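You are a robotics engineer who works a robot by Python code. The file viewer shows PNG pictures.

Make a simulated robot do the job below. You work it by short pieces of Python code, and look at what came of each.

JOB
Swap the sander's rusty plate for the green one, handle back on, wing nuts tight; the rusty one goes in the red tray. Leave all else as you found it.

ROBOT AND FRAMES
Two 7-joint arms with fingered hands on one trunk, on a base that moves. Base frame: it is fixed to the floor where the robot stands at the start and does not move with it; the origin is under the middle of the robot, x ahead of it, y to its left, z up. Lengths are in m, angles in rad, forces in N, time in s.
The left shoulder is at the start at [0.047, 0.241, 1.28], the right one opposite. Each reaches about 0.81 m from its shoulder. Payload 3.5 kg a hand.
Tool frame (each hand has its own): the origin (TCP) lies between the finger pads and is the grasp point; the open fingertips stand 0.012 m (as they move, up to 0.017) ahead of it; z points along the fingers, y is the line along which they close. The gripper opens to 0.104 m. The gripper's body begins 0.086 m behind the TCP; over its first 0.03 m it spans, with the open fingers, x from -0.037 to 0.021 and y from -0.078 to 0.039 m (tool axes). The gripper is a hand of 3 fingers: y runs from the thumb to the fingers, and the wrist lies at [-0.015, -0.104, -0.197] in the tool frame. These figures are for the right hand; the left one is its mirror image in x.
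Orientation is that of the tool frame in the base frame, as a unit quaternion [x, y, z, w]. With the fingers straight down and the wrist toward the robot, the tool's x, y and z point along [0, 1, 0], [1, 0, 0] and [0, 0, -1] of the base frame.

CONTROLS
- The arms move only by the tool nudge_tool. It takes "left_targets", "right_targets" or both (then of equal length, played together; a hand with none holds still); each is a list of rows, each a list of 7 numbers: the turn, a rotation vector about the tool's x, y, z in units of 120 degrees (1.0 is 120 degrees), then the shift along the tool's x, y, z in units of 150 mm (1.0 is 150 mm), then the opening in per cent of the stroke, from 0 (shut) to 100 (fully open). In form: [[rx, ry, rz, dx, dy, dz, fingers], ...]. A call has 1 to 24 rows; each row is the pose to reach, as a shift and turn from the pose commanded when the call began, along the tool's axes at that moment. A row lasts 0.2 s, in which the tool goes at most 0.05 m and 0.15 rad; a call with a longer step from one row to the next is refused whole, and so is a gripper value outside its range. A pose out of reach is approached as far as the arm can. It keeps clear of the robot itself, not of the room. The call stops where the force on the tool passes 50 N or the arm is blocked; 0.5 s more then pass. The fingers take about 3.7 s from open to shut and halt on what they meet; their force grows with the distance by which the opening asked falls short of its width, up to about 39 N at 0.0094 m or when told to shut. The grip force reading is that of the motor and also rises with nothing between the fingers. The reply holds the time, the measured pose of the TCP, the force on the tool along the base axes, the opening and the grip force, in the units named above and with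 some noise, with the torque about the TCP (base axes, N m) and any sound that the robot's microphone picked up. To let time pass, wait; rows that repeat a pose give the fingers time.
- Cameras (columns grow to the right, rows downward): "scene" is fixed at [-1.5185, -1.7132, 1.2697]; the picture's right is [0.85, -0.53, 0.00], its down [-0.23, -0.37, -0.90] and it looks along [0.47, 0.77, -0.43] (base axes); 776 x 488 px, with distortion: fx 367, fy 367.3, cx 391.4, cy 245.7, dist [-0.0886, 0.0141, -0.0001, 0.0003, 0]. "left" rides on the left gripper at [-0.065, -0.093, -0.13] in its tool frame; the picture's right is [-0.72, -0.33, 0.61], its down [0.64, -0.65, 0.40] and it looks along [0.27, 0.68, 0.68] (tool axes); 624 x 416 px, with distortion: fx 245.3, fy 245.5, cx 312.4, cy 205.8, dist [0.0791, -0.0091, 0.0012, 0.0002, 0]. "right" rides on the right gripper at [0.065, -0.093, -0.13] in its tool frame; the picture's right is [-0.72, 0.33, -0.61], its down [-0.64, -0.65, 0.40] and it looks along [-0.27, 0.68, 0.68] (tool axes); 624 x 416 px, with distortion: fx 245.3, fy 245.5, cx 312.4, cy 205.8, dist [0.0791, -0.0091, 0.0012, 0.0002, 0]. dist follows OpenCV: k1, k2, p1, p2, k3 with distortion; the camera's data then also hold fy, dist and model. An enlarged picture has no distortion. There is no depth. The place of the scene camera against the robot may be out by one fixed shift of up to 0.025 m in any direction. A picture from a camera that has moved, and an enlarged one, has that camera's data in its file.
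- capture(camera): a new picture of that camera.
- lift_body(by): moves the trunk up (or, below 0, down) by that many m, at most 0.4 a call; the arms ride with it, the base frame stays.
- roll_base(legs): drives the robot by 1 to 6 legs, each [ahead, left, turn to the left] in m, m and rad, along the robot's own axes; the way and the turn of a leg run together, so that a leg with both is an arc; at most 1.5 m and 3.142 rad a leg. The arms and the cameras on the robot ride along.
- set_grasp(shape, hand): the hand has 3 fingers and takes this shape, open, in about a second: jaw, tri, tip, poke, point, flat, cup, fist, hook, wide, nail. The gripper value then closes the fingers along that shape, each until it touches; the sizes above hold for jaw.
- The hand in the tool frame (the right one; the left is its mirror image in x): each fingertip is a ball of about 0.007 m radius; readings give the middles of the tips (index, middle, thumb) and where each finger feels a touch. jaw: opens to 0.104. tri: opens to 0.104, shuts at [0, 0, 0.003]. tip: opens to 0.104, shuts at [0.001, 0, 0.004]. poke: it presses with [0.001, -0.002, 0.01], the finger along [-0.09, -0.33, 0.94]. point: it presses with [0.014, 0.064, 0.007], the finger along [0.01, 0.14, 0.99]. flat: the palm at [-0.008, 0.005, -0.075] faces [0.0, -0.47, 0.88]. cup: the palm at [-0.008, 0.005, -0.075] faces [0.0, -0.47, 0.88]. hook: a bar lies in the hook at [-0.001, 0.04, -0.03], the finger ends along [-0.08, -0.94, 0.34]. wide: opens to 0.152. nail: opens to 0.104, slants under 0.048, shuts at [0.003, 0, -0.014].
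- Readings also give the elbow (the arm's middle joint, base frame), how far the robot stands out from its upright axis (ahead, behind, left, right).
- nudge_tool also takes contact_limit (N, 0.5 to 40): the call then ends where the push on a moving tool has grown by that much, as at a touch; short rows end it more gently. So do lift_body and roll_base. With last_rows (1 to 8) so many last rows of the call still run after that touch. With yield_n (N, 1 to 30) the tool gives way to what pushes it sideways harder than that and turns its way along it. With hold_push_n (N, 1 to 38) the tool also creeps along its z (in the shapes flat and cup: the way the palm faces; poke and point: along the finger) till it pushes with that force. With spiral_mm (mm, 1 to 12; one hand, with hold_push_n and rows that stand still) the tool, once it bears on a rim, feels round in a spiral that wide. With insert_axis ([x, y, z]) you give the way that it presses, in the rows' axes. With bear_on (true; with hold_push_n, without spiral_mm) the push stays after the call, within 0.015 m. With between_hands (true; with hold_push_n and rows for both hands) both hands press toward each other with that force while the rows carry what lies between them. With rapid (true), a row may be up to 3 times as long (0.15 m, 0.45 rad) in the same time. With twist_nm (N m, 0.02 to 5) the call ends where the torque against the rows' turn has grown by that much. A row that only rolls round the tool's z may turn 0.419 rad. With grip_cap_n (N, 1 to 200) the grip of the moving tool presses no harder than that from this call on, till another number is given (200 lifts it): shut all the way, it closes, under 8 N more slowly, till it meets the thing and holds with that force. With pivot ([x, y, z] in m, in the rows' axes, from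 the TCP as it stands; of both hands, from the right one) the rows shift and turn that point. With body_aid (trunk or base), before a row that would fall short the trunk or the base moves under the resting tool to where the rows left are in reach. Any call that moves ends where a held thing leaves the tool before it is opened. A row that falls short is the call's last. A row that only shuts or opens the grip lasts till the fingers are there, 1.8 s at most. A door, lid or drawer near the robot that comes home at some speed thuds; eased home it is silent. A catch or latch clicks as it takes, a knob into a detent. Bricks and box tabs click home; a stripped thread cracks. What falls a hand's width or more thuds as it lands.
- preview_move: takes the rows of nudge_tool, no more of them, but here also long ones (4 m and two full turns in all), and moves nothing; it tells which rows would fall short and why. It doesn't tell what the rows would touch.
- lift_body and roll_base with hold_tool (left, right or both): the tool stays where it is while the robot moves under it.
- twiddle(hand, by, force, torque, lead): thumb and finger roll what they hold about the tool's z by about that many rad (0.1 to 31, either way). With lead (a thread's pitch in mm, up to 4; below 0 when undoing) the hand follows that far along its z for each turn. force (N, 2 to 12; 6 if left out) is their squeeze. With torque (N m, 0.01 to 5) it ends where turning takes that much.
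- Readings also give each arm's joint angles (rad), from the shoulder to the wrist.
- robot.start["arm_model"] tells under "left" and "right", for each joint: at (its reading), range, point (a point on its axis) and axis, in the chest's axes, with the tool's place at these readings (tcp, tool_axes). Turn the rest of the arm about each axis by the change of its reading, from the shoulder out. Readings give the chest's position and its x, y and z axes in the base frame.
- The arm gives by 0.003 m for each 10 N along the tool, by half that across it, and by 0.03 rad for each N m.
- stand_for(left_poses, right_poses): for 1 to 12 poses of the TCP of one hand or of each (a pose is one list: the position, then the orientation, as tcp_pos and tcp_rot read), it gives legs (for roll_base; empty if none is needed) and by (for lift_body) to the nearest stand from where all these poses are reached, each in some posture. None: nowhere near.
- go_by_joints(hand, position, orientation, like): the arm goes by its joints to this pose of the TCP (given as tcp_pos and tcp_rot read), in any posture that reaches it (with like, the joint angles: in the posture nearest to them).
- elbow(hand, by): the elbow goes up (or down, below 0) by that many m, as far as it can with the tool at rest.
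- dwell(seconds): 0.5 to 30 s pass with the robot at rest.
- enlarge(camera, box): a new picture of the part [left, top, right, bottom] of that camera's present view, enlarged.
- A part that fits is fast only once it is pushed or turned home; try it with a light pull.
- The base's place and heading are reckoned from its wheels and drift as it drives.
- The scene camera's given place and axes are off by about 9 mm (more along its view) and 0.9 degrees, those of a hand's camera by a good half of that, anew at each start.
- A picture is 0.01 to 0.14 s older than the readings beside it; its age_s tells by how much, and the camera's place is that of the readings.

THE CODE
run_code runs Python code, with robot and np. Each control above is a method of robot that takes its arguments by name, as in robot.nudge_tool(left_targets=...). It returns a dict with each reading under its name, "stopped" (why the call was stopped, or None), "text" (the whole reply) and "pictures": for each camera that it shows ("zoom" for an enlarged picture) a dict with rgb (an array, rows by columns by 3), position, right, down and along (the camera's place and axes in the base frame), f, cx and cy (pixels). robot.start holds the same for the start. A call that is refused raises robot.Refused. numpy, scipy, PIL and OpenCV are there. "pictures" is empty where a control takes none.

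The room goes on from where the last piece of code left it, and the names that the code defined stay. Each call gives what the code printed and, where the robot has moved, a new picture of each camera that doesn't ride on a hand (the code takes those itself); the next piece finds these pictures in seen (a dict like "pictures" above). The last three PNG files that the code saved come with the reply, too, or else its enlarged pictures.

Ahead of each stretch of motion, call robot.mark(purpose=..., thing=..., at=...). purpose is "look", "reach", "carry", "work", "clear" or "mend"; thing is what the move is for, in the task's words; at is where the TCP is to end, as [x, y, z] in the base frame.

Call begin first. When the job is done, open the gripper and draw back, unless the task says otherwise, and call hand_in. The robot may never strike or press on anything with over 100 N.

Request:
begin()

```text
The code runs in /workdir/runs/start0.
clock: 0.0
left_tcp_pos: [0.4276, 0.2002, 1.0433]
left_tcp_rot: [0.707, 0.707, 0.0, 0.0]
left_force: [0.7, 1.4, 0.5]
left_moment: [0.0, 0.0, -0.01]
left_gripper_width: 0.1036
left_grasp_force: 0.0
left_shape: jaw
left_fingertips: [[-0.0057, 0.058, 0.003], [0.0111, 0.0588, 0.0038], [-0.0001, -0.059, 0.0023]]
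left_joint angles: [0.45, 0.232, -0.229, 2.335, 0.173, -2.011, 0.36]
left_elbow: [0.1816, 0.3041, 1.0162]
right_tcp_pos: [0.4349, -0.1858, 1.0227]
right_tcp_rot: [0.707, 0.707, 0.0, 0.0]
right_force: [-0.5, -0.5, 0.3]
right_moment: [-0.06, 0.0, 0.02]
right_gripper_width: 0.1035
right_grasp_force: 0.0
right_shape: jaw
right_fingertips: [[0.0057, 0.0585, 0.0023], [-0.0116, 0.0596, 0.0038], [-0.0002, -0.059, 0.0016]]
right_joint angles: [0.443, 0.3, -0.335, 2.292, 0.192, -1.92, 0.476]
right_elbow: [0.178, -0.3216, 1.0183]
trunk travel left (down, up): [-0.376, 0.378]
robot x, y, heading: [0.0021, 0.0005, 0.001]
stands out: [0.51, 0.24, 0.364, 0.386]
chest position: [0.027, -0.0, 1.2822]
chest axes: [[0.9972, 0.0, -0.0749], [0.0, 1.0, 0.0], [0.0749, 0.0, 0.9972]]
at 0 s; pictures: scene
```

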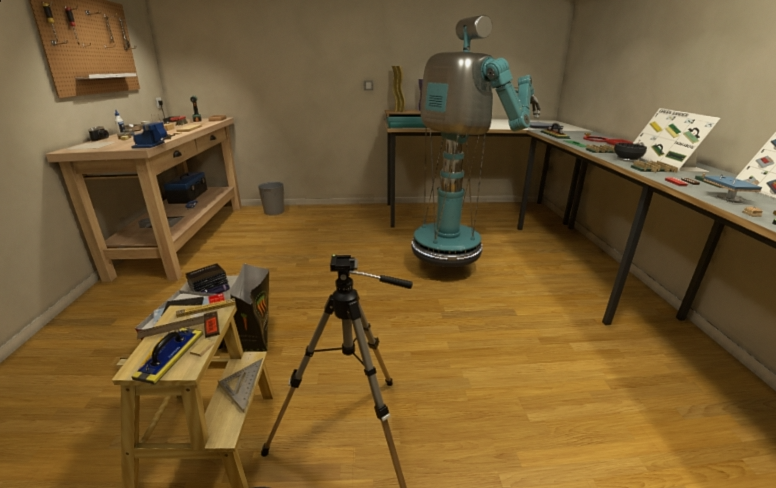

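```python
from PIL import Image
import cv2
def save(p,name): Image.fromarray(np.asarray(p['rgb']).astype(np.uint8)).save(name)
z=robot.enlarge(camera='scene',box=[510,90,680,200]); print(z['text']); save(z['pictures']['zoom'],'z.png')
L=robot.capture(camera='left'); save(L['pictures']['left'],'l.png')
R=robot.capture(camera='right'); save(R['pictures']['right'],'r.png')
print(R['text']); print({k:v for k,v in R['pictures']['right'].items() if k!='rgb'})
print(robot.start.keys()); print(robot.start['arm_model'])
```

```text
4.03 times; it has an f, cx and cy of its own
taken
{'position': array([ 0.3422, -0.12  ,  1.1523]), 'right': array([ 0.3257, -0.7194,  0.6135]), 'down': array([-0.6532, -0.6403, -0.4041]), 'along': array([ 0.6835, -0.2692, -0.6785]), 'f': 245.3, 'cx': 312.4, 'cy': 205.8, 'fy': 245.5, 'dist': array([ 0.0791, -0.0091,  0.0012,  0.0002,  0.    ]), 'model': 'radial', 'age_s': 0.028}
dict_keys(['stopped', 'text', 'clock', 'left_tcp_pos', 'left_tcp_rot', 'left_force', 'left_moment', 'left_gripper_width', 'left_grasp_force', 'left_shape', 'left_fingertips', 'left_joint angles', 'left_elbow', 'right_tcp_pos', 'right_tcp_rot', 'right_force', 'right_moment', 'right_gripper_width', 'right_grasp_force', 'right_shape', 'right_fingertips', 'right_joint angles', 'right_elbow', 'trunk travel left (down, up)', 'robot x, y, heading', 'stands out', 'chest position', 'chest axes', 'pictures', 'arm_model'])
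{'left': {'at': [0.4496, 0.2323, -0.22864, 2.33577, 0.17244, -2.00975, 0.35954], 'range': [[-1.15192, 2.96706], [-0.40143, 2.56563], [-2.56563, 2.56563], [0.03491, 2.51327], [-2.86234, 2.86234], [-2.00713, 2.00713], [-3.00197, 3.00197]], 'point': [[0.02, 0.1735, 0.0], [0.02, 0.2405, 0.0], [0.0583, 0.2613, -0.0793], [0.1734, 0.3036, -0.2535], [0.2318, 0.2756, -0.1859], [0.2992, 0.2153, -0.0196], [0.3355, 0.2153, -0.061]], 'axis': [[0.0, -1.0, 0.0], [0.9006, 0.0, 0.4347], [-0.423, -0.2301, 0.8764], [-0.1067, -0.9478, -0.3004], [-0.3562, 0.3185, -0.8785], [-0.2644, -0.936, -0.2322], [-0.6599, 0.0, 0.7514]], 'slides': [False, False, False, False, False, False, False], 'tcp': [0.4182, 0.2002, -0.2085], 'tool_axes': [[0.0, 1.0, 0.0], [0.9972, 0.0, 0.0748], [0.0748, 0.0, -0.9972]]}, 'right': {'at': [0.44349, 0.30055, -0.33493, 2.29232, 0.19199, -1.92056, 0.47665], 'range': [[-1.15192, 2.96706], [-0.40143, 2.56563], [-2.56563, 2.56563], [0.03491, 2.51327], [-2.86234, 2.86234], [-2.00713, 2.00713], [-3.00197, 3.00197]], 'point': [[0.02, -0.1735, 0.0], [0.02, -0.2405, 0.0], [0.0571, -0.2673, -0.0781], [0.1693, -0.3208, -0.2511], [0.2309, -0.2828, -0.1917], [0.3068, -0.2012, -0.0387], [0.3431, -0.2011, -0.08]], 'axis': [[0.0, -1.0, 0.0], [-0.9032, 0.0, -0.4291], [0.4099, -0.296, -0.8628], [0.1769, -0.9021, 0.3935], [0.4011, 0.4312, 0.8082], [0.3451, -0.8884, 0.3027], [0.6598, 0.0003, -0.7514]], 'slides': [False, False, False, False, False, False, False], 'tcp': [0.4257, -0.186, -0.2276], 'tool_axes': [[-0.0005, 1.0, 0.0], [0.9972, 0.0005, 0.0747], [0.0747, 0.0, -0.9972]]}}
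at 0 s; pictures: z.png, l.png, r.png
```

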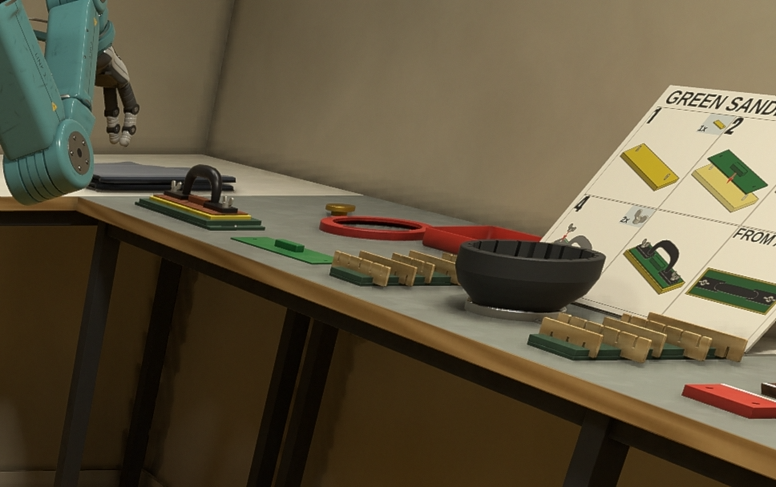

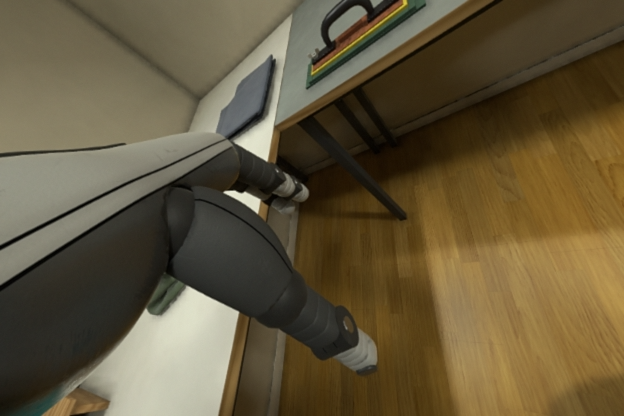

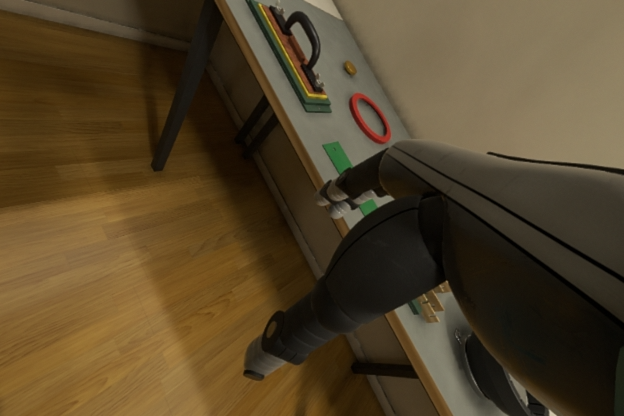

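```python
P={}
def zoom(cam,box,name):
    z=robot.enlarge(camera=cam,box=box); p=z['pictures']['zoom']; save(p,name+'.png'); P[name]=p; print(name,z['text'],p['rgb'].shape); return p
def cap(cam,name):
    z=robot.capture(camera=cam); p=z['pictures'][cam]; save(p,name+'.png'); P[name]=p; return p
P['l0']=L['pictures']['left'];P['r0']=R['pictures']['right']
zoom('scene',[615,100,735,180],'card')
zoom('left',[290,0,440,100],'lz0')
zoom('right',[215,0,395,120],'rz0')
print({k:v for k,v in P['card'].items() if k!='rgb'})
```

```text
card 5.33 times; it has an f, cx and cy of its own (487, 776, 3)
lz0 4.28 times; it has an f, cx and cy of its own (414, 624, 3)
rz0 3.53 times; it has an f, cx and cy of its own (414, 624, 3)
{'position': array([-1.5185, -1.7132,  1.2697]), 'right': array([ 0.8506, -0.5258,  0.    ]), 'down': array([-0.2267, -0.3667, -0.9023]), 'along': array([ 0.4744,  0.7675, -0.4311]), 'f': 1956.2, 'cx': -1232.7, 'cy': 849.8, 'age_s': 0.038}
at 0 s; pictures: card.png, lz0.png, rz0.png
```

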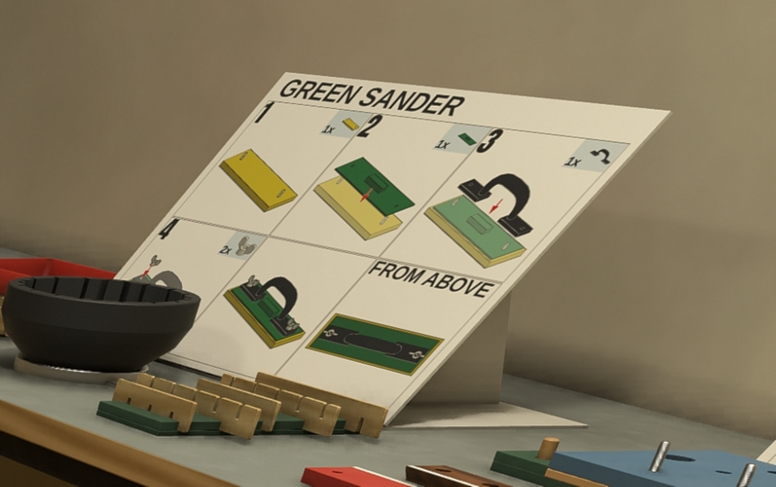

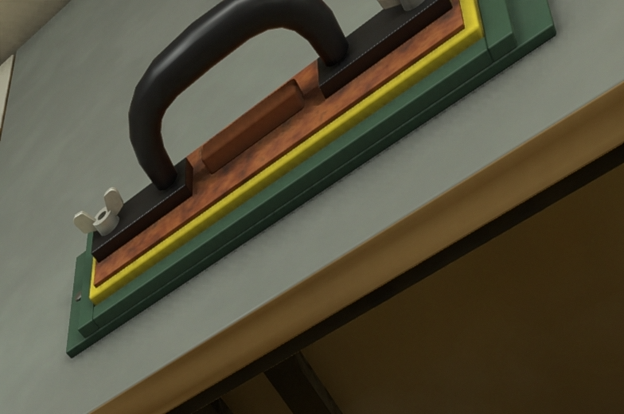

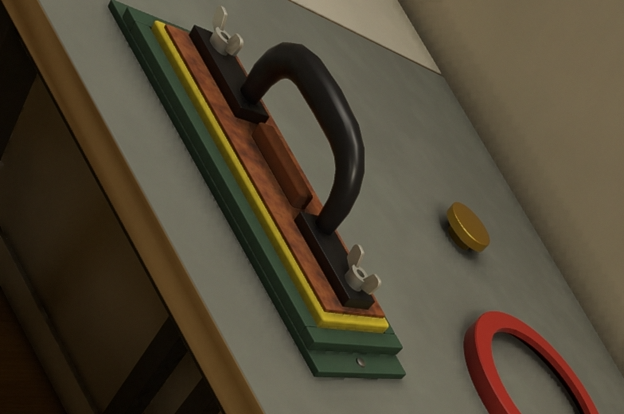

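```python
from scipy.spatial.transform import Rotation as Rot
np.set_printoptions(precision=4,suppress=True)
def ray(p,uv):
    f=p['f'];fy=p.get('fy',f)
    if 'dist' in p and p['dist'] is not None:
        K=np.array([[f,0,p['cx']],[0,fy,p['cy']],[0,0,1.]])
        x,y=cv2.undistortPointsIter(np.array([[uv]],float),K,np.array(p['dist'],float),None,None,(3,100,1e-10))[0,0]
    else: x,y=(uv[0]-p['cx'])/f,(uv[1]-p['cy'])/fy
    d=np.array(p['right'])*x+np.array(p['down'])*y+np.array(p['along'])
    return np.array(p['position']),d/np.linalg.norm(d)
def proj(p,X):
    d=np.array(X,float)-p['position'];c=np.array([d@p['right'],d@p['down'],d@p['along']])
    f=p['f'];fy=p.get('fy',f)
    if 'dist' in p and p['dist'] is not None:
        K=np.array([[f,0,p['cx']],[0,fy,p['cy']],[0,0,1.]])
        return cv2.projectPoints(c[None],np.zeros(3),np.zeros(3),K,np.array(p['dist'],float))[0][0,0]
    return np.array([p['cx']+f*c[0]/c[2],p['cy']+fy*c[1]/c[2]])
def tri(*obs):
    A=np.zeros((3,3));b=np.zeros(3);rs=[]
    for n,uv in obs:
        o,d=ray(P[n] if isinstance(n,str) else n,uv);M=np.eye(3)-np.outer(d,d);A+=M;b+=M@o;rs.append((o,M))
    X=np.linalg.solve(A,b)
    return X,[round(float(np.linalg.norm(M@(X-o))),4) for o,M in rs]
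def onz(n,uv,z):
    o,d=ray(P[n] if isinstance(n,str) else n,uv);return o+d*(z-o[2])/d[2]
print('left nut',tri(('lz0',(102,214)),('rz0',(222,35))))
print('fixture near-left corner',tri(('lz0',(68,351)),('rz0',(111,1))))
print('yellow near-left',tri(('lz0',(91,296)),('rz0',(156,21))))
print('rust near-left',tri(('lz0',(96,283)),('rz0',(167,26))))
print('fix near-right',tri(('lz0',(555,31)),('rz0',(317,374))))
print('yellow near-right',tri(('lz0',(479,27)),('rz0',(321,320))))
print('rib l',tri(('lz0',(203,150)),('rz0',(258,126))))
zoom('scene',[530,115,600,159],'sz0')
zoom('scene',[570,120,650,170],'sz1')
zoom('right',[300,125,420,225],'rz1')
```

```text
left nut (array([0.9929, 0.0618, 0.9009]), [0.0033, 0.0033])
fixture near-left corner (array([0.9793, 0.1267, 0.8665]), [0.0026, 0.0026])
yellow near-left (array([0.9769, 0.0962, 0.8805]), [0.0024, 0.0024])
rust near-left (array([0.9781, 0.0893, 0.8831]), [0.0024, 0.0024])
fix near-right (array([ 0.8385, -0.125 ,  0.8657]), [0.0026, 0.0026])
yellow near-right (array([ 0.8601, -0.1055,  0.882 ]), [0.0033, 0.0033])
rib l (array([0.9535, 0.0048, 0.8969]), [0.0053, 0.0053])
sz0 10.19 times; it has an f, cx and cy of its own (487, 776, 3)
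sz1 8.62 times; it has an f, cx and cy of its own (487, 776, 3)
rz1 4.17 times; it has an f, cx and cy of its own (414, 624, 3)
at 0 s; pictures: sz0.png, sz1.png, rz1.png
```

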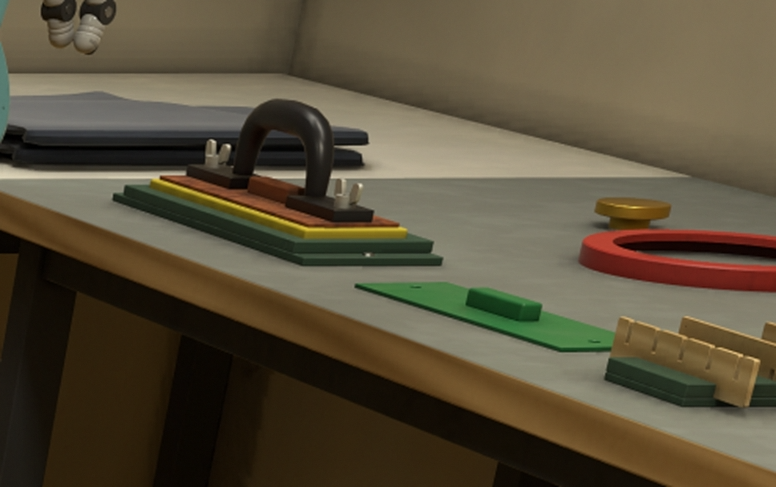

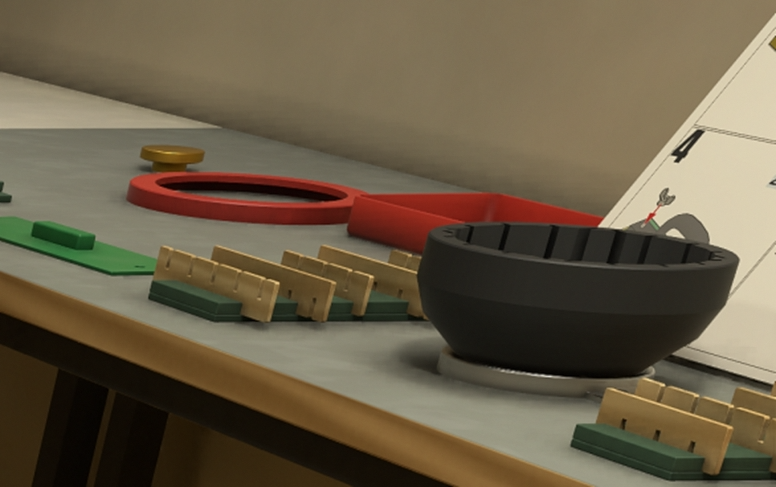

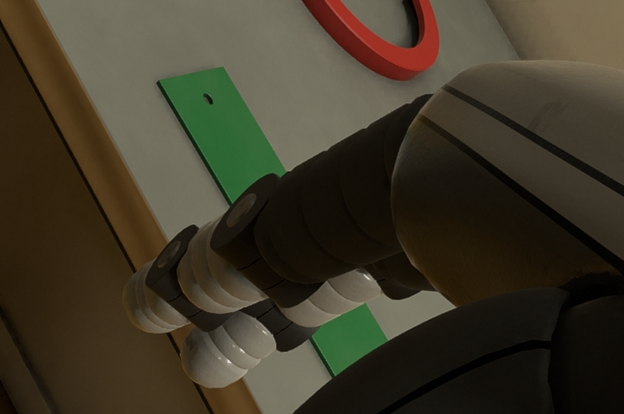

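```python
zt=0.86
for n,uv in [('rz1',(158,83)),('rz1',(223,68)),('rz1',(208,99)),('rz1',(333,378)),('rz1',(387,342))]: print('green',onz(n,uv,zt+.002))
print('green corner',tri(('rz1',(158,83)),('sz0',(356,285))))
print('green corner2',tri(('rz1',(223,68)),('sz0',(447,282))))
print('fix NR',tri(('lz0',(555,31)),('rz0',(317,374)),('sz0',(296,258))), proj(P['sz0'],[0.8385,-0.125,0.8657]))
print('fix NL',proj(P['sz0'],[0.9793, 0.1267, 0.8665]))
for uv in [(356,285),(447,282),(559,349),(416,287),(594,341),(468,303),(527,321)]: print('green s',onz('sz0',uv,zt))
print('edge')
for n,uv in [('rz0',(20,0)),('rz0',(265,413)),('lz0',(93,413)),('lz0',(623,80)),('r0',(446,414)),('r0',(393,312)),('l0',(277,124))]: print(onz(n,uv,zt))
print('ring',tri(('r0',(370,118)),('sz1',(250,190))))
print('knob',tri(('rz0',(468,226)),('sz1',(172,151))))
for uv in [(347,235),(420,252)]: print('tray',onz('sz1',uv,zt))
for uv in [(355,195),(497,193),(602,217)]: print('tray top',onz('sz1',uv,zt+.03))
for uv in [(149,298),(205,321)]: print('comb',onz('sz1',uv,zt))
print('bowl',onz('sz1',(560,375),zt))
S=cap('scene','s0')
for uv in [(607,323),(681,320),(520,229),(392,228),(571,227),(447,266)]: print('leg',onz('s0',uv,0))
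def topview(n,z,c,half,res=0.001,ang=0):
    p=P[n];N=int(2*half/res)
    a,b=np.meshgrid((np.arange(N)-N/2)*res,(np.arange(N)-N/2)*res)
    f=np.array([np.cos(ang),np.sin(ang),0]);l=np.array([-np.sin(ang),np.cos(ang),0])
    X=np.array([c[0],c[1],z])-a[...,None]*l-b[...,None]*f
    d=X-p['position'];x=d@p['right'];y=d@p['down'];w=d@p['along'];w=np.where(w>1e-3,w,1e-3);x=x/w;y=y/w
    if p.get('dist') is not None:
        k=p['dist'];r2=np.minimum(x*x+y*y,5);g=1+k[0]*r2+k[1]*r2*r2
        x,y=x*g+2*k[2]*x*y+k[3]*(r2+2*x*x),y*g+k[2]*(r2+2*y*y)+2*k[3]*x*y
    return cv2.remap(np.asarray(p['rgb']).astype(np.uint8),(p['cx']+p['f']*x).astype(np.float32),(p['cy']+p.get('fy',p['f'])*y).astype(np.float32),cv2.INTER_CUBIC)
Image.fromarray(np.hstack([topview('r0',zt,[.8,-.3],.7,.002),topview('s0',zt,[.8,-.3],.7,.002)])).save('tv.png')
zoom('right',[380,260,560,416],'rz2')
zoom('scene',[640,130,776,230],'sz2')
```

```text
green [ 0.7908 -0.1938  0.862 ]
green [ 0.8476 -0.221   0.862 ]
green [ 0.8139 -0.2218  0.862 ]
green [ 0.7135 -0.3502  0.862 ]
green [ 0.7693 -0.3795  0.862 ]
green corner (array([ 0.7906, -0.1946,  0.8645]), [0.0023, 0.0023])
green corner2 (array([ 0.8468, -0.2216,  0.8651]), [0.0025, 0.0025])
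fix NR (array([ 0.8313, -0.1229,  0.87  ]), [0.0029, 0.0034, 0.0009]) [305.3101 264.9053]
fix NL [125.0356 201.2135]
green s [ 0.8278 -0.1719  0.86  ]
green s [ 0.8899 -0.1961  0.86  ]
green s [ 0.7235 -0.3819  0.86  ]
green s [ 0.8543 -0.1976  0.86  ]
green s [ 0.7669 -0.3771  0.86  ]
green s [ 0.8266 -0.2534  0.86  ]
green s [ 0.7972 -0.3134  0.86  ]
edge
[0.8985 0.1413 0.86  ]
[ 0.7726 -0.1175  0.86  ]
[0.9206 0.1398 0.86  ]
[ 0.7857 -0.1167  0.86  ]
[ 0.4831 -0.6081  0.86  ]
[ 0.5717 -0.4655  0.86  ]
[0.9829 0.2466 0.86  ]
ring (array([ 1.0657, -0.2747,  0.8708]), [0.006, 0.006])
knob (array([ 1.1778, -0.1403,  0.8782]), [0.0036, 0.0036])
tray [ 1.0264 -0.3812  0.86  ]
tray [ 0.999  -0.4511  0.86  ]
tray top [ 1.0215 -0.3822  0.89  ]
tray top [ 1.1226 -0.4334  0.89  ]
tray top [ 1.0741 -0.5331  0.89  ]
comb [ 0.6576 -0.4527  0.86  ]
comb [ 0.6125 -0.5203  0.86  ]
bowl [ 0.6349 -0.735   0.86  ]
leg [ 0.3873 -0.9693  0.    ]
leg [ 0.7936 -1.2084  0.    ]
leg [1.0432 0.2358 0.    ]
leg [0.0758 0.856  0.    ]
leg [1.4935 0.0176 0.    ]
leg [0.0413 0.0481 0.    ]
rz2 2.79 times; it has an f, cx and cy of its own (414, 624, 3)
sz2 4.35 times; it has an f, cx and cy of its own (487, 776, 3)
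at 0 s; pictures: tv.png, rz2.png, sz2.png
```

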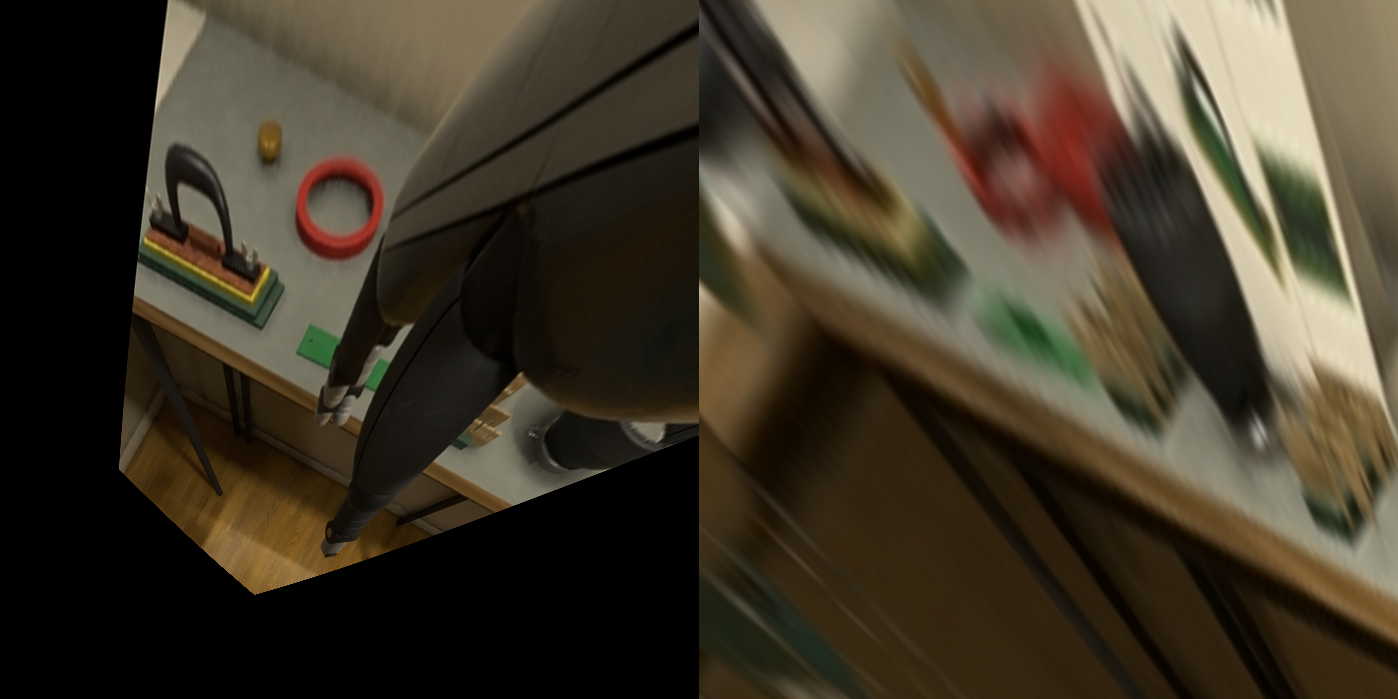

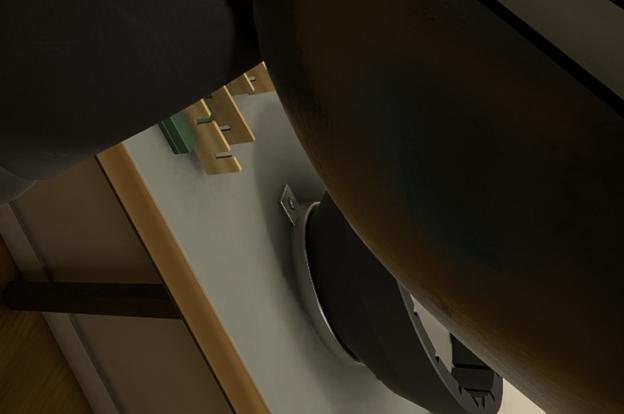

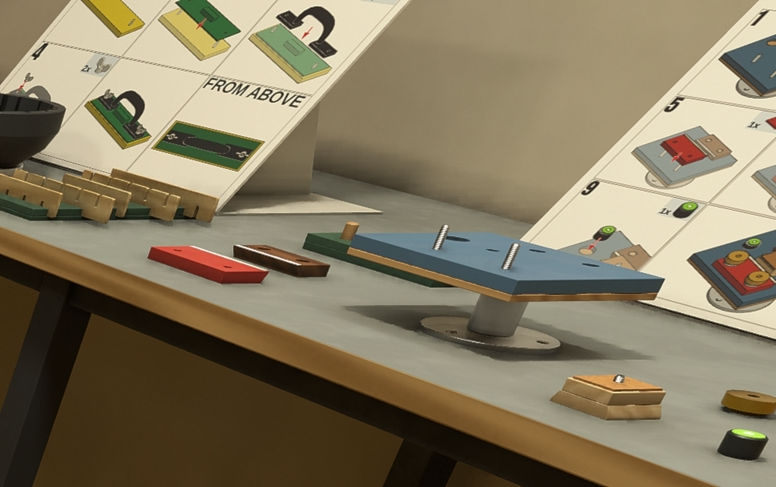

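```python
from scipy.optimize import least_squares
AM=robot.start['arm_model']
def fk(hand,q,allp=False):
    m=AM[hand];R=np.eye(3);t=np.zeros(3);pts=[]
    for i in range(7):
        a=np.array(m['axis'][i]);a=a/np.linalg.norm(a);p=np.array(m['point'][i]);pts.append(R@p+t)
        Ri=Rot.from_rotvec(a*(q[i]-m['at'][i])).as_matrix()
        t=t+R@(p-Ri@p);R=R@Ri
    T=R@np.array(m['tcp'])+t;A=R@np.array(m['tool_axes']).T
    return (T,A,pts) if allp else (T,A)
DOWN=np.array([[0,1,0],[1,0,0],[0,0,-1.]]).T
def Rz(a): return Rot.from_rotvec([0,0,a]).as_matrix()
def ik(hand,p,Rt,cp,cR,q0):
    pl=cR.T@(np.array(p)-cp);Rl=cR.T@Rt;lo,hi=np.array(AM[hand]['range']).T
    q0=np.clip(q0,lo+.021,hi-.021)
    def f(q):
        T,A=fk(hand,q);return np.r_[(T-pl),0.2*Rot.from_matrix(A@Rl.T).as_rotvec(),0.002*(q-q0)]
    s=least_squares(f,q0,bounds=(lo+.02,hi-.02),max_nfev=40);return s.x,np.linalg.norm(s.fun[:6])
H0=np.radians(-30)
def B(u,v,z): return Rz(H0)@np.array([u,v,z])
def UV(X): return Rz(-H0)@np.array(X)
def quat(R): return Rot.from_matrix(R).as_quat().tolist()
def pose(u,v,z,yaw=0): return B(u,v,z).tolist()+quat(Rz(H0+yaw)@DOWN)
print(UV([0.9929,0.0618,0.9009]),UV(onz('rz0',(359,272),0.9)),UV(onz('rz0',(222,35),0.9)))
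r=robot.stand_for(left_poses=[pose(.83,.55,.9),pose(.83,.455,.95)],right_poses=[pose(.83,.36,.9),pose(.83,.455,.89),pose(.82,.12,.87),pose(1.135,.05,.875),pose(1.135,.05,.93)])
print(r['text'] if isinstance(r,dict) else r)
cR=np.array(robot.start['chest axes']).T
import time;t0=time.time()
for ub,vb,dz in [(.36,.33,0),(.44,.33,0),(.44,.33,-.06),(.47,.33,0)]:
    cp=np.array([ub+.025,vb,1.282+dz]);print('stand',ub,vb,dz)
    for hand,p in [('left',[.83,.55,.9]),('right',[.83,.36,.9]),('left',[.83,.36,.9]),('right',[.83,.455,.89]),('right',[1.135,.05,.875])]:
        q,e=ik(hand,p,DOWN,cp,cR,np.array(AM[hand]['at']));rg=[]
        for s in (-1,1):
            qq=q;a=0
            while a<180 and e<.002:
                qq,ee=ik(hand,p,Rz(np.radians(s*(a+15)))@DOWN,cp,cR,qq)
                if ee>.002:break
                a+=15
            rg.append(s*a)
        print(hand,p,round(e,4),rg,q)
print(time.time()-t0)
```

```text
[0.829  0.55   0.9009] [0.8289 0.3597 0.9   ] [0.8238 0.5453 0.9   ]
legs: [[0.525, 0.0, 0.0]]
by: 0.0
stand 0.36 0.33 0
left [0.83, 0.55, 0.9] 0.0 [-180, 105] [ 0.229   0.2754 -0.2308  1.9689  0.127  -1.425   0.3169]
right [0.83, 0.36, 0.9] 0.0 [-75, 135] [ 0.4989 -0.1195 -0.7878  1.5821 -0.2407 -1.5091  0.7806]
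left [0.83, 0.36, 0.9] 0.0 [-150, 60] [ 0.3976 -0.0358 -0.6461  1.7426 -0.2205 -1.5032  0.6286]
right [0.83, 0.455, 0.89] 0.0001 [-15, 105] [ 0.6132 -0.3564 -0.8797  1.1902 -0.3129 -1.4086  0.9454]
right [1.135, 0.05, 0.875] 0.0648 [0, 0] [ 1.1955  0.1194 -0.4861  0.1992  0.4756 -0.4875  0.0123]
stand 0.44 0.33 0
left [0.83, 0.55, 0.9] 0.0 [-180, 90] [-0.0233  0.322  -0.2119  2.2507  0.0858 -1.4565  0.3644]
right [0.83, 0.36, 0.9] 0.0 [-45, 180] [ 0.335  -0.057  -0.9156  1.8479 -0.3377 -1.6438  0.8449]
left [0.83, 0.36, 0.9] 0.0 [-180, 60] [ 0.2205  0.0347 -0.7645  2.0096 -0.3154 -1.611   0.6964]
right [0.83, 0.455, 0.89] 0.0 [-30, 135] [ 0.4267 -0.2952 -1.018   1.4826 -0.4036 -1.5747  0.9913]
right [1.135, 0.05, 0.875] 0.003 [0, 0] [ 1.1713  0.1247 -0.286   0.2322  0.3749 -0.6668 -0.0885]
stand 0.44 0.33 -0.06
left [0.83, 0.55, 0.9] 0.0 [-180, 75] [ 0.0956  0.3101 -0.1839  2.3776  0.1378 -1.6995  0.3508]
right [0.83, 0.36, 0.9] 0.0 [-30, 180] [ 0.4315 -0.097  -0.9102  1.9574 -0.2969 -1.8397  0.7997]
left [0.83, 0.36, 0.9] 0.0 [-180, 45] [ 0.3269 -0.0032 -0.7668  2.1231 -0.2808 -1.8246  0.6541]
right [0.83, 0.455, 0.89] 0.0 [-15, 150] [ 0.5033 -0.3268 -1.0107  1.6011 -0.3628 -1.7508  0.9362]
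right [1.135, 0.05, 0.875] 0.0002 [-45, 15] [ 1.0778  0.191  -0.2826  0.6541  0.3284 -0.9809  0.0195]
stand 0.47 0.33 0
left [0.83, 0.55, 0.9] 0.0 [-180, 90] [-0.1262  0.3382 -0.2058  2.3431  0.0625 -1.4491  0.3815]
right [0.83, 0.36, 0.9] 0.0 [-45, 180] [ 0.2794 -0.0355 -0.9712  1.9283 -0.3824 -1.6865  0.8719]
left [0.83, 0.36, 0.9] 0.0 [-180, 60] [ 0.1588  0.0624 -0.8179  2.0927 -0.3613 -1.6429  0.7263]
right [0.83, 0.455, 0.89] 0.0 [-30, 150] [ 0.3692 -0.2754 -1.0767  1.5648 -0.4387 -1.6271  1.0163]
right [1.135, 0.05, 0.875] 0.0001 [-45, 15] [ 0.904   0.2177 -0.2953  0.7774  0.3274 -0.9205  0.0574]
8.527880907058716
at 0 s; pictures: scene
```

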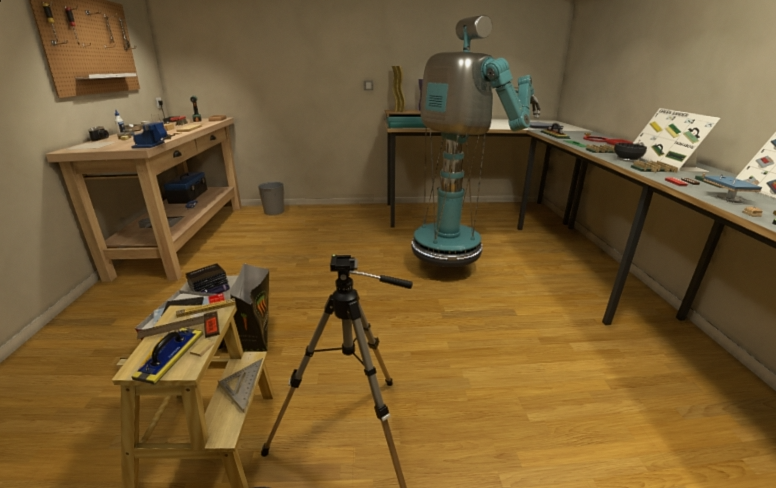

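```python
print('handle top',tri(('rz0',(335,75)),('sz0',(292,100))))
print('white table things',UV(onz('l0',(165,295),.86)),UV(onz('l0',(75,405),.86)),UV(onz('l0',(265,118),.86)),UV(onz('l0',(228,140),.86)))
d=B(0.27,0.25,0);th=H0
leg=Rz(-th/2)@d/(np.sin(th/2)/(th/2))
robot.mark(purpose='reach',thing="sander's wing nuts",at=B(.90,.19,1.02).tolist())
r=robot.roll_base(legs=[[float(leg[0]),float(leg[1]),float(th)]]);print(r['text'])
print(UV(list(r['robot x, y, heading'][:2])+[0]))
cap('left','l1');cap('right','r1')
```

```text
handle top (array([ 0.9437, -0.0183,  0.9528]), [0.0018, 0.0018])
white table things [0.2909 1.0373 0.86  ] [0.0272 1.3296 0.86  ] [0.7879 0.7683 0.86  ] [0.7962 0.9602 0.86  ]
clock: 2.7
left_tcp_pos: [0.8266, 0.0417, 1.0421]
left_tcp_rot: [0.866, 0.499, 0.001, 0.0]
left_force: [-0.1, 0.1, 0.0]
left_moment: [0.01, 0.0, 0.02]
left_gripper_width: 0.1036
left_grasp_force: 0.1
left_shape: jaw
left_fingertips: [[-0.0057, 0.058, 0.003], [0.0111, 0.0588, 0.0038], [-0.0001, -0.059, 0.0023]]
left_joint angles: [0.45, 0.232, -0.229, 2.335, 0.173, -2.009, 0.36]
left_elbow: [0.6647, 0.2535, 1.0141]
right_tcp_pos: [0.6373, -0.2956, 1.0225]
right_tcp_rot: [0.866, 0.5, -0.001, 0.0]
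right_force: [0.9, 0.2, 0.1]
right_moment: [-0.04, 0.0, 0.02]
right_gripper_width: 0.1035
right_grasp_force: 0.0
right_shape: jaw
right_fingertips: [[0.0057, 0.0585, 0.0023], [-0.0116, 0.0596, 0.0038], [-0.0002, -0.059, 0.0016]]
right_joint angles: [0.443, 0.3, -0.335, 2.292, 0.192, -1.92, 0.476]
right_elbow: [0.3433, -0.2845, 1.0183]
trunk travel left (down, up): [-0.376, 0.378]
robot x, y, heading: [0.3573, 0.0869, -0.527]
stands out: [0.511, 0.24, 0.364, 0.385]
chest position: [0.3786, 0.0692, 1.2818]
chest axes: [[0.8635, -0.4987, -0.0752], [0.5002, 0.8659, -0.0002], [0.0652, -0.0374, 0.9972]]
[0.266  0.2539 0.    ]
at 3 s; pictures: scene, l1.png, r1.png
```

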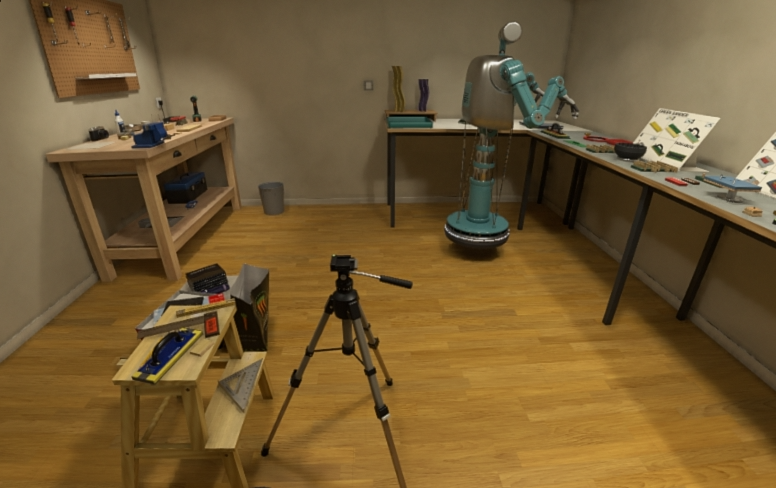

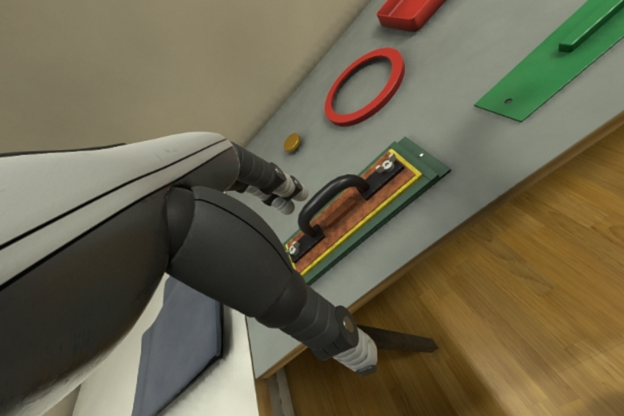

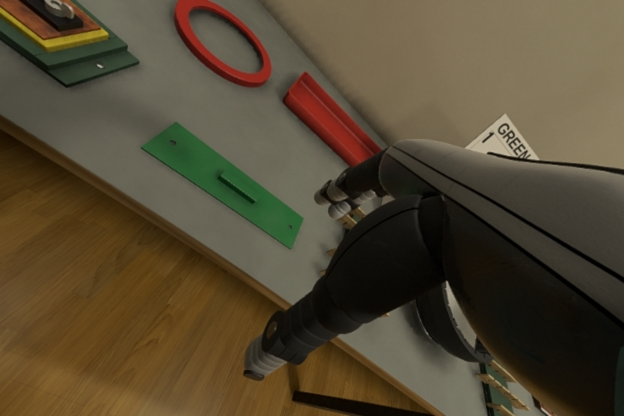

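```python
st1=r
def montage(names,out,cols=2):
    ims=[np.asarray(P[n]['rgb']).astype(np.uint8) if isinstance(n,str) else n for n in names]
    h=max(i.shape[0] for i in ims);w=max(i.shape[1] for i in ims);rows=(len(ims)+cols-1)//cols
    M=np.zeros((rows*h,cols*w,3),np.uint8)
    for k,i in enumerate(ims): M[(k//cols)*h:(k//cols)*h+i.shape[0],(k%cols)*w:(k%cols)*w+i.shape[1]]=i
    Image.fromarray(M).save(out)
zoom('left',[245,130,485,290],'l1a')
zoom('left',[345,130,450,200],'l1b')
zoom('left',[255,215,360,285],'l1c')
```

```text
l1a 2.62 times; it has an f, cx and cy of its own (414, 624, 3)
l1b 5.96 times; it has an f, cx and cy of its own (414, 624, 3)
l1c 5.96 times; it has an f, cx and cy of its own (414, 624, 3)
at 3 s; pictures: l1a.png, l1b.png, l1c.png
```

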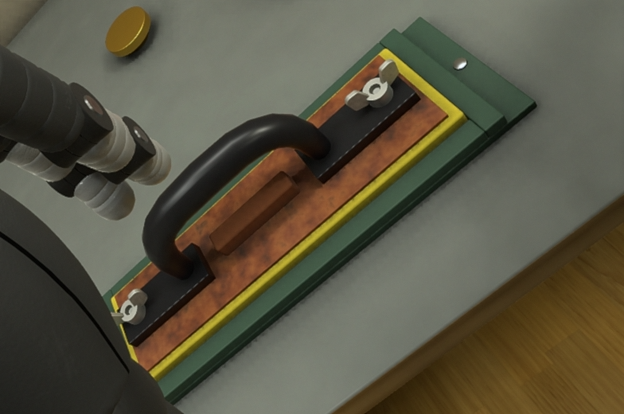

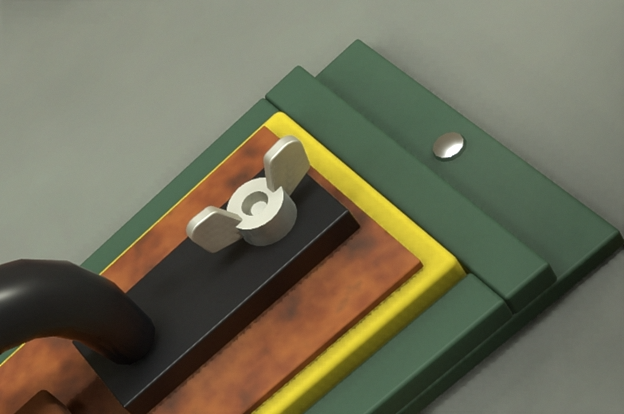

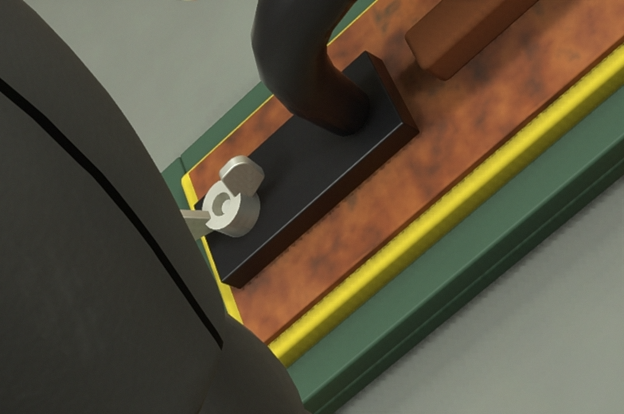

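```python
zoom('right',[0,0,150,100],'r1a')
zoom('right',[120,115,330,255],'r1b')
zoom('left',[435,0,624,126],'l1d')
```

```text
r1a 4.31 times; it has an f, cx and cy of its own (414, 624, 3)
r1b 2.98 times; it has an f, cx and cy of its own (414, 624, 3)
l1d 3.42 times; it has an f, cx and cy of its own (414, 624, 3)
at 3 s; pictures: r1a.png, r1b.png, l1d.png
```

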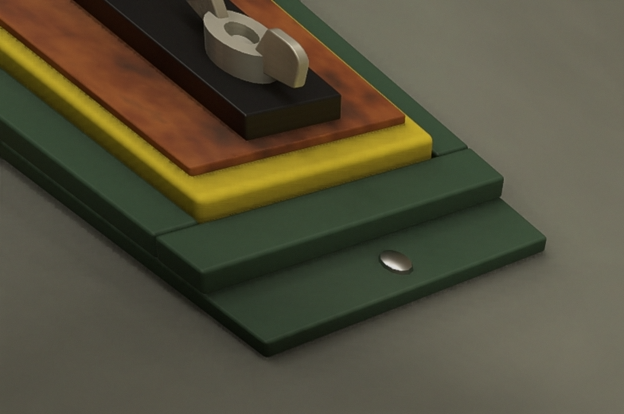

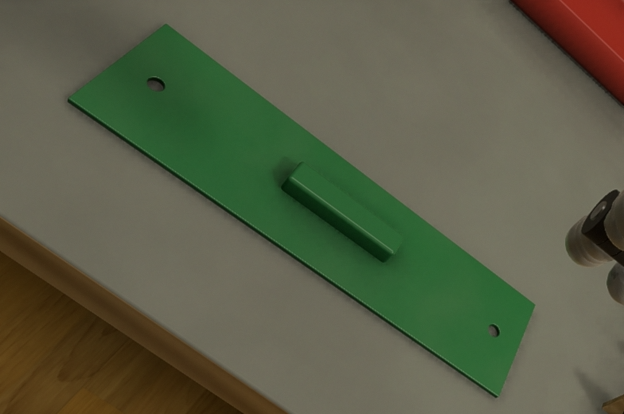

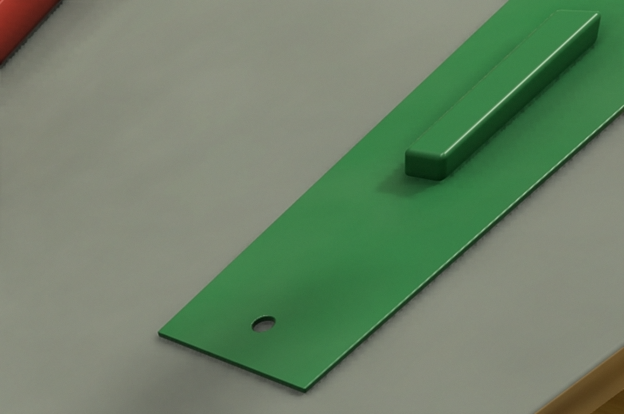

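```python
def T(name,*obs):
    X,e=tri(*obs);print(name,UV(X),e);return X
T('rivet',('l1b',(449,145)),('r1a',(396,260)))
T('fixNR',('l1b',(621,236)),('r1a',(267,345)))
T('fixFR',('l1b',(358,40)),('r1a',(545,238)))
T('rustNR',('l1b',(420,263)),('r1a',(192,170)))
T('rustFR',('l1b',(264,124)),('r1a',(405,118)))
T('footNR',('l1b',(349,211)),('r1a',(246,117)))
T('footNRb',('l1b',(359,226)),('r1a',(247,138)))
T('nutR',('l1b',(255,203)),('r1a',(240,34)))
T('gNL',('l1d',(306,388)),('r1b',(68,98)))
T('gFL',('l1d',(159,333)),('r1b',(166,24)))
T('ghL',('l1d',(263,323)),('r1b',(156,84)))
T('ribNL',('l1d',(443,153)),('r1b',(289,179)))
T('ribFL',('l1d',(407,151)),('r1b',(302,164)))
T('ribNR',('l1d',(599,13)),('r1b',(392,253)))
T('trayNL',('l1',(415,20)),('r1',(290,91)))
T('trayFL',('l1',(377,14)),('r1',(306,72)))
def tv(n,z,u,v,half,res,grid=0.01):
    im=topview(n,z,B(u,v,0),half,res,H0).copy();N=im.shape[0]
    for k in range(-int(half/grid),int(half/grid)+1):
        x=int(round(N/2+k*grid/res));cv2.line(im,(x,0),(x,6),(255,255,255),1);cv2.line(im,(0,x),(6,x),(255,255,255),1)
    cv2.drawMarker(im,(N//2,N//2),(255,0,255),cv2.MARKER_CROSS,10,1);return im
montage([tv('l1b',.894,.832,.36,.04,.0002),tv('l1c',.894,.832,.55,.04,.0002),tv('r1a',.894,.832,.36,.04,.0002)],'m.png',3)
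montage([tv('l1a',.88,.832,.455,.16,.0005),tv('r1b',.862,.82,.12,.16,.0005)],'m2.png',2)
```

```text
rivet [0.8361 0.323  0.8697] [0.0014, 0.0014]
fixNR [0.7897 0.3145 0.867 ] [0.0007, 0.0007]
fixFR [0.8828 0.317  0.8679] [0.0018, 0.0018]
rustNR [0.8057 0.3486 0.8829] [0.0011, 0.0011]
rustFR [0.867  0.3499 0.8837] [0.0021, 0.0021]
footNR [0.8229 0.3519 0.8913] [0.0014, 0.0014]
footNRb [0.823  0.352  0.8848] [0.0012, 0.0012]
nutR [0.8357 0.3658 0.8994] [0.0017, 0.0017]
gNL [0.7838 0.2321 0.868 ] [0.0013, 0.0013]
gFL [0.8454 0.2371 0.8665] [0.0015, 0.0015]
ghL [0.816  0.2185 0.8679] [0.0018, 0.0018]
ribNL [0.8138 0.1527 0.8799] [0.0026, 0.0026]
ribFL [0.8258 0.1536 0.8783] [0.0024, 0.0024]
ribNR [0.8173 0.0985 0.8809] [0.0022, 0.0022]
trayNL [1.0547 0.1713 0.8934] [0.0011, 0.0011]
trayFL [1.17   0.179  0.8914] [0.0029, 0.0029]
at 3 s; pictures: m.png, m2.png
```

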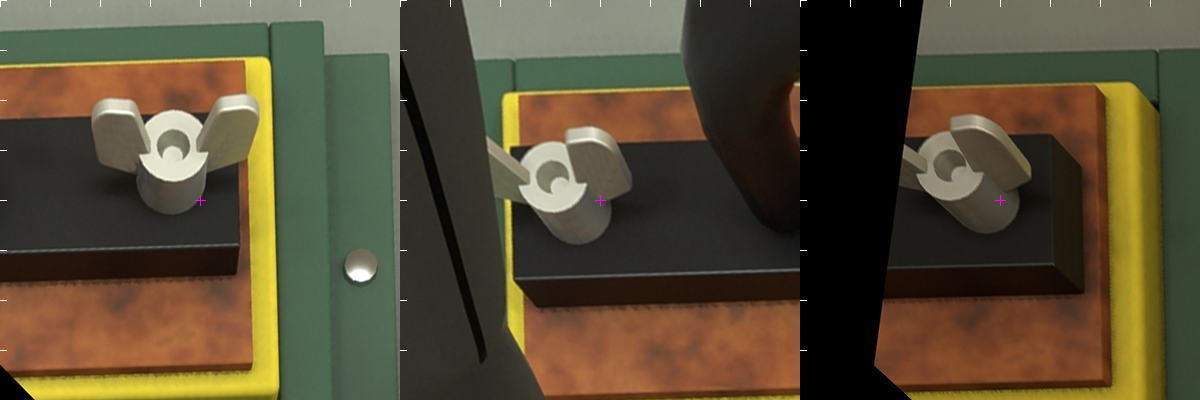

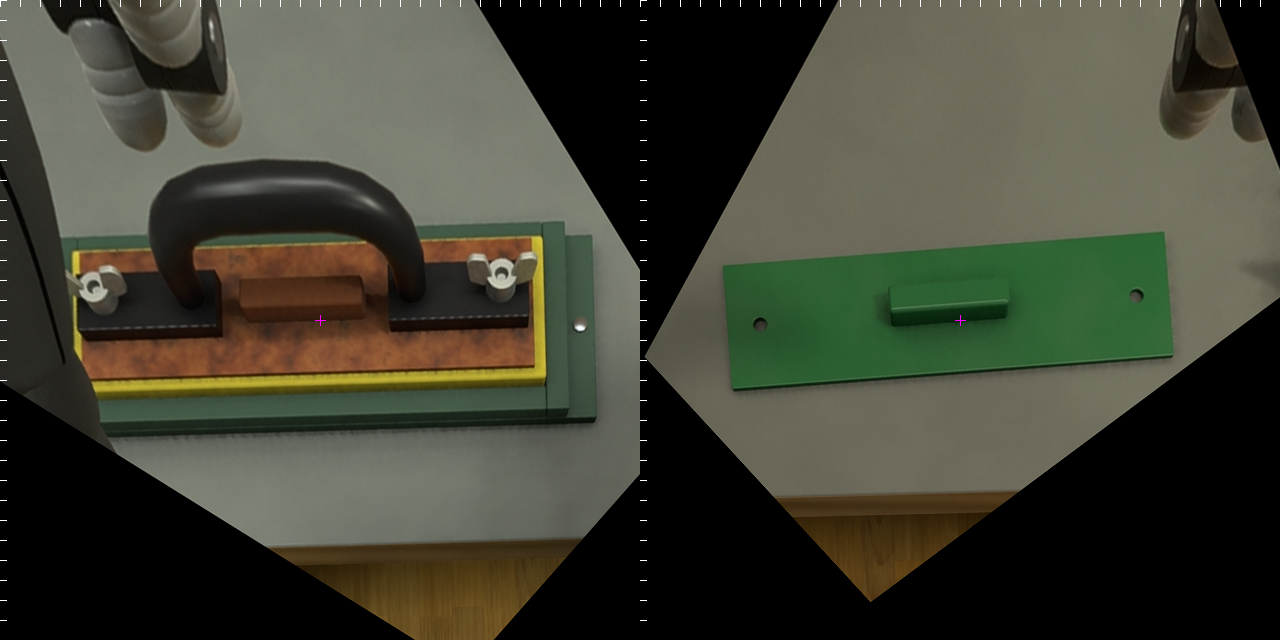

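```python
x,y,h=st1['robot x, y, heading']
d=Rz(-h)@(B(0.46,0.38,0)-np.array([x,y,0]))
robot.mark(purpose='reach',thing="sander's wing nuts",at=B(.895,.19,1.02).tolist())
r=robot.roll_base(legs=[[float(d[0]),float(d[1]),0.0]]);print(r['text']);ST=r
print(UV(list(r['robot x, y, heading'][:2])+[0]))
cap('left','l2');cap('right','r2')
print(r['right_tcp_rot'],r['right_tcp_pos'])
```

```text
clock: 4.9
left_tcp_pos: [1.0498, 0.0555, 1.0426]
left_tcp_rot: [0.866, 0.5, -0.001, 0.0]
left_force: [0.0, 0.1, 0.5]
left_moment: [-0.01, -0.01, -0.02]
left_gripper_width: 0.1036
left_grasp_force: 0.0
left_shape: jaw
left_fingertips: [[-0.0057, 0.058, 0.003], [0.0111, 0.0588, 0.0038], [-0.0001, -0.059, 0.0023]]
left_joint angles: [0.45, 0.232, -0.229, 2.335, 0.173, -2.011, 0.36]
left_elbow: [0.8908, 0.2693, 1.0151]
right_tcp_pos: [0.8621, -0.2827, 1.0222]
right_tcp_rot: [0.867, 0.499, 0.0, 0.001]
right_force: [-0.6, -0.4, 0.7]
right_moment: [-0.02, -0.05, -0.03]
right_gripper_width: 0.1038
right_grasp_force: 0.0
right_shape: jaw
right_fingertips: [[0.0057, 0.0585, 0.0023], [-0.0116, 0.0596, 0.0038], [-0.0002, -0.059, 0.0016]]
right_joint angles: [0.443, 0.3, -0.335, 2.292, 0.192, -1.92, 0.476]
right_elbow: [0.572, -0.2686, 1.0204]
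trunk travel left (down, up): [-0.376, 0.378]
robot x, y, heading: [0.5801, 0.0992, -0.525]
stands out: [0.51, 0.24, 0.364, 0.386]
chest position: [0.6027, 0.0827, 1.2812]
chest axes: [[0.8627, -0.5002, -0.0745], [0.5017, 0.8651, 0.0001], [0.0644, -0.0375, 0.9972]]
[0.4528 0.376  0.    ]
[0.867, 0.499, 0.0, 0.001] [0.8621, -0.2827, 1.0222]
at 5 s; pictures: scene, l2.png, r2.png
```

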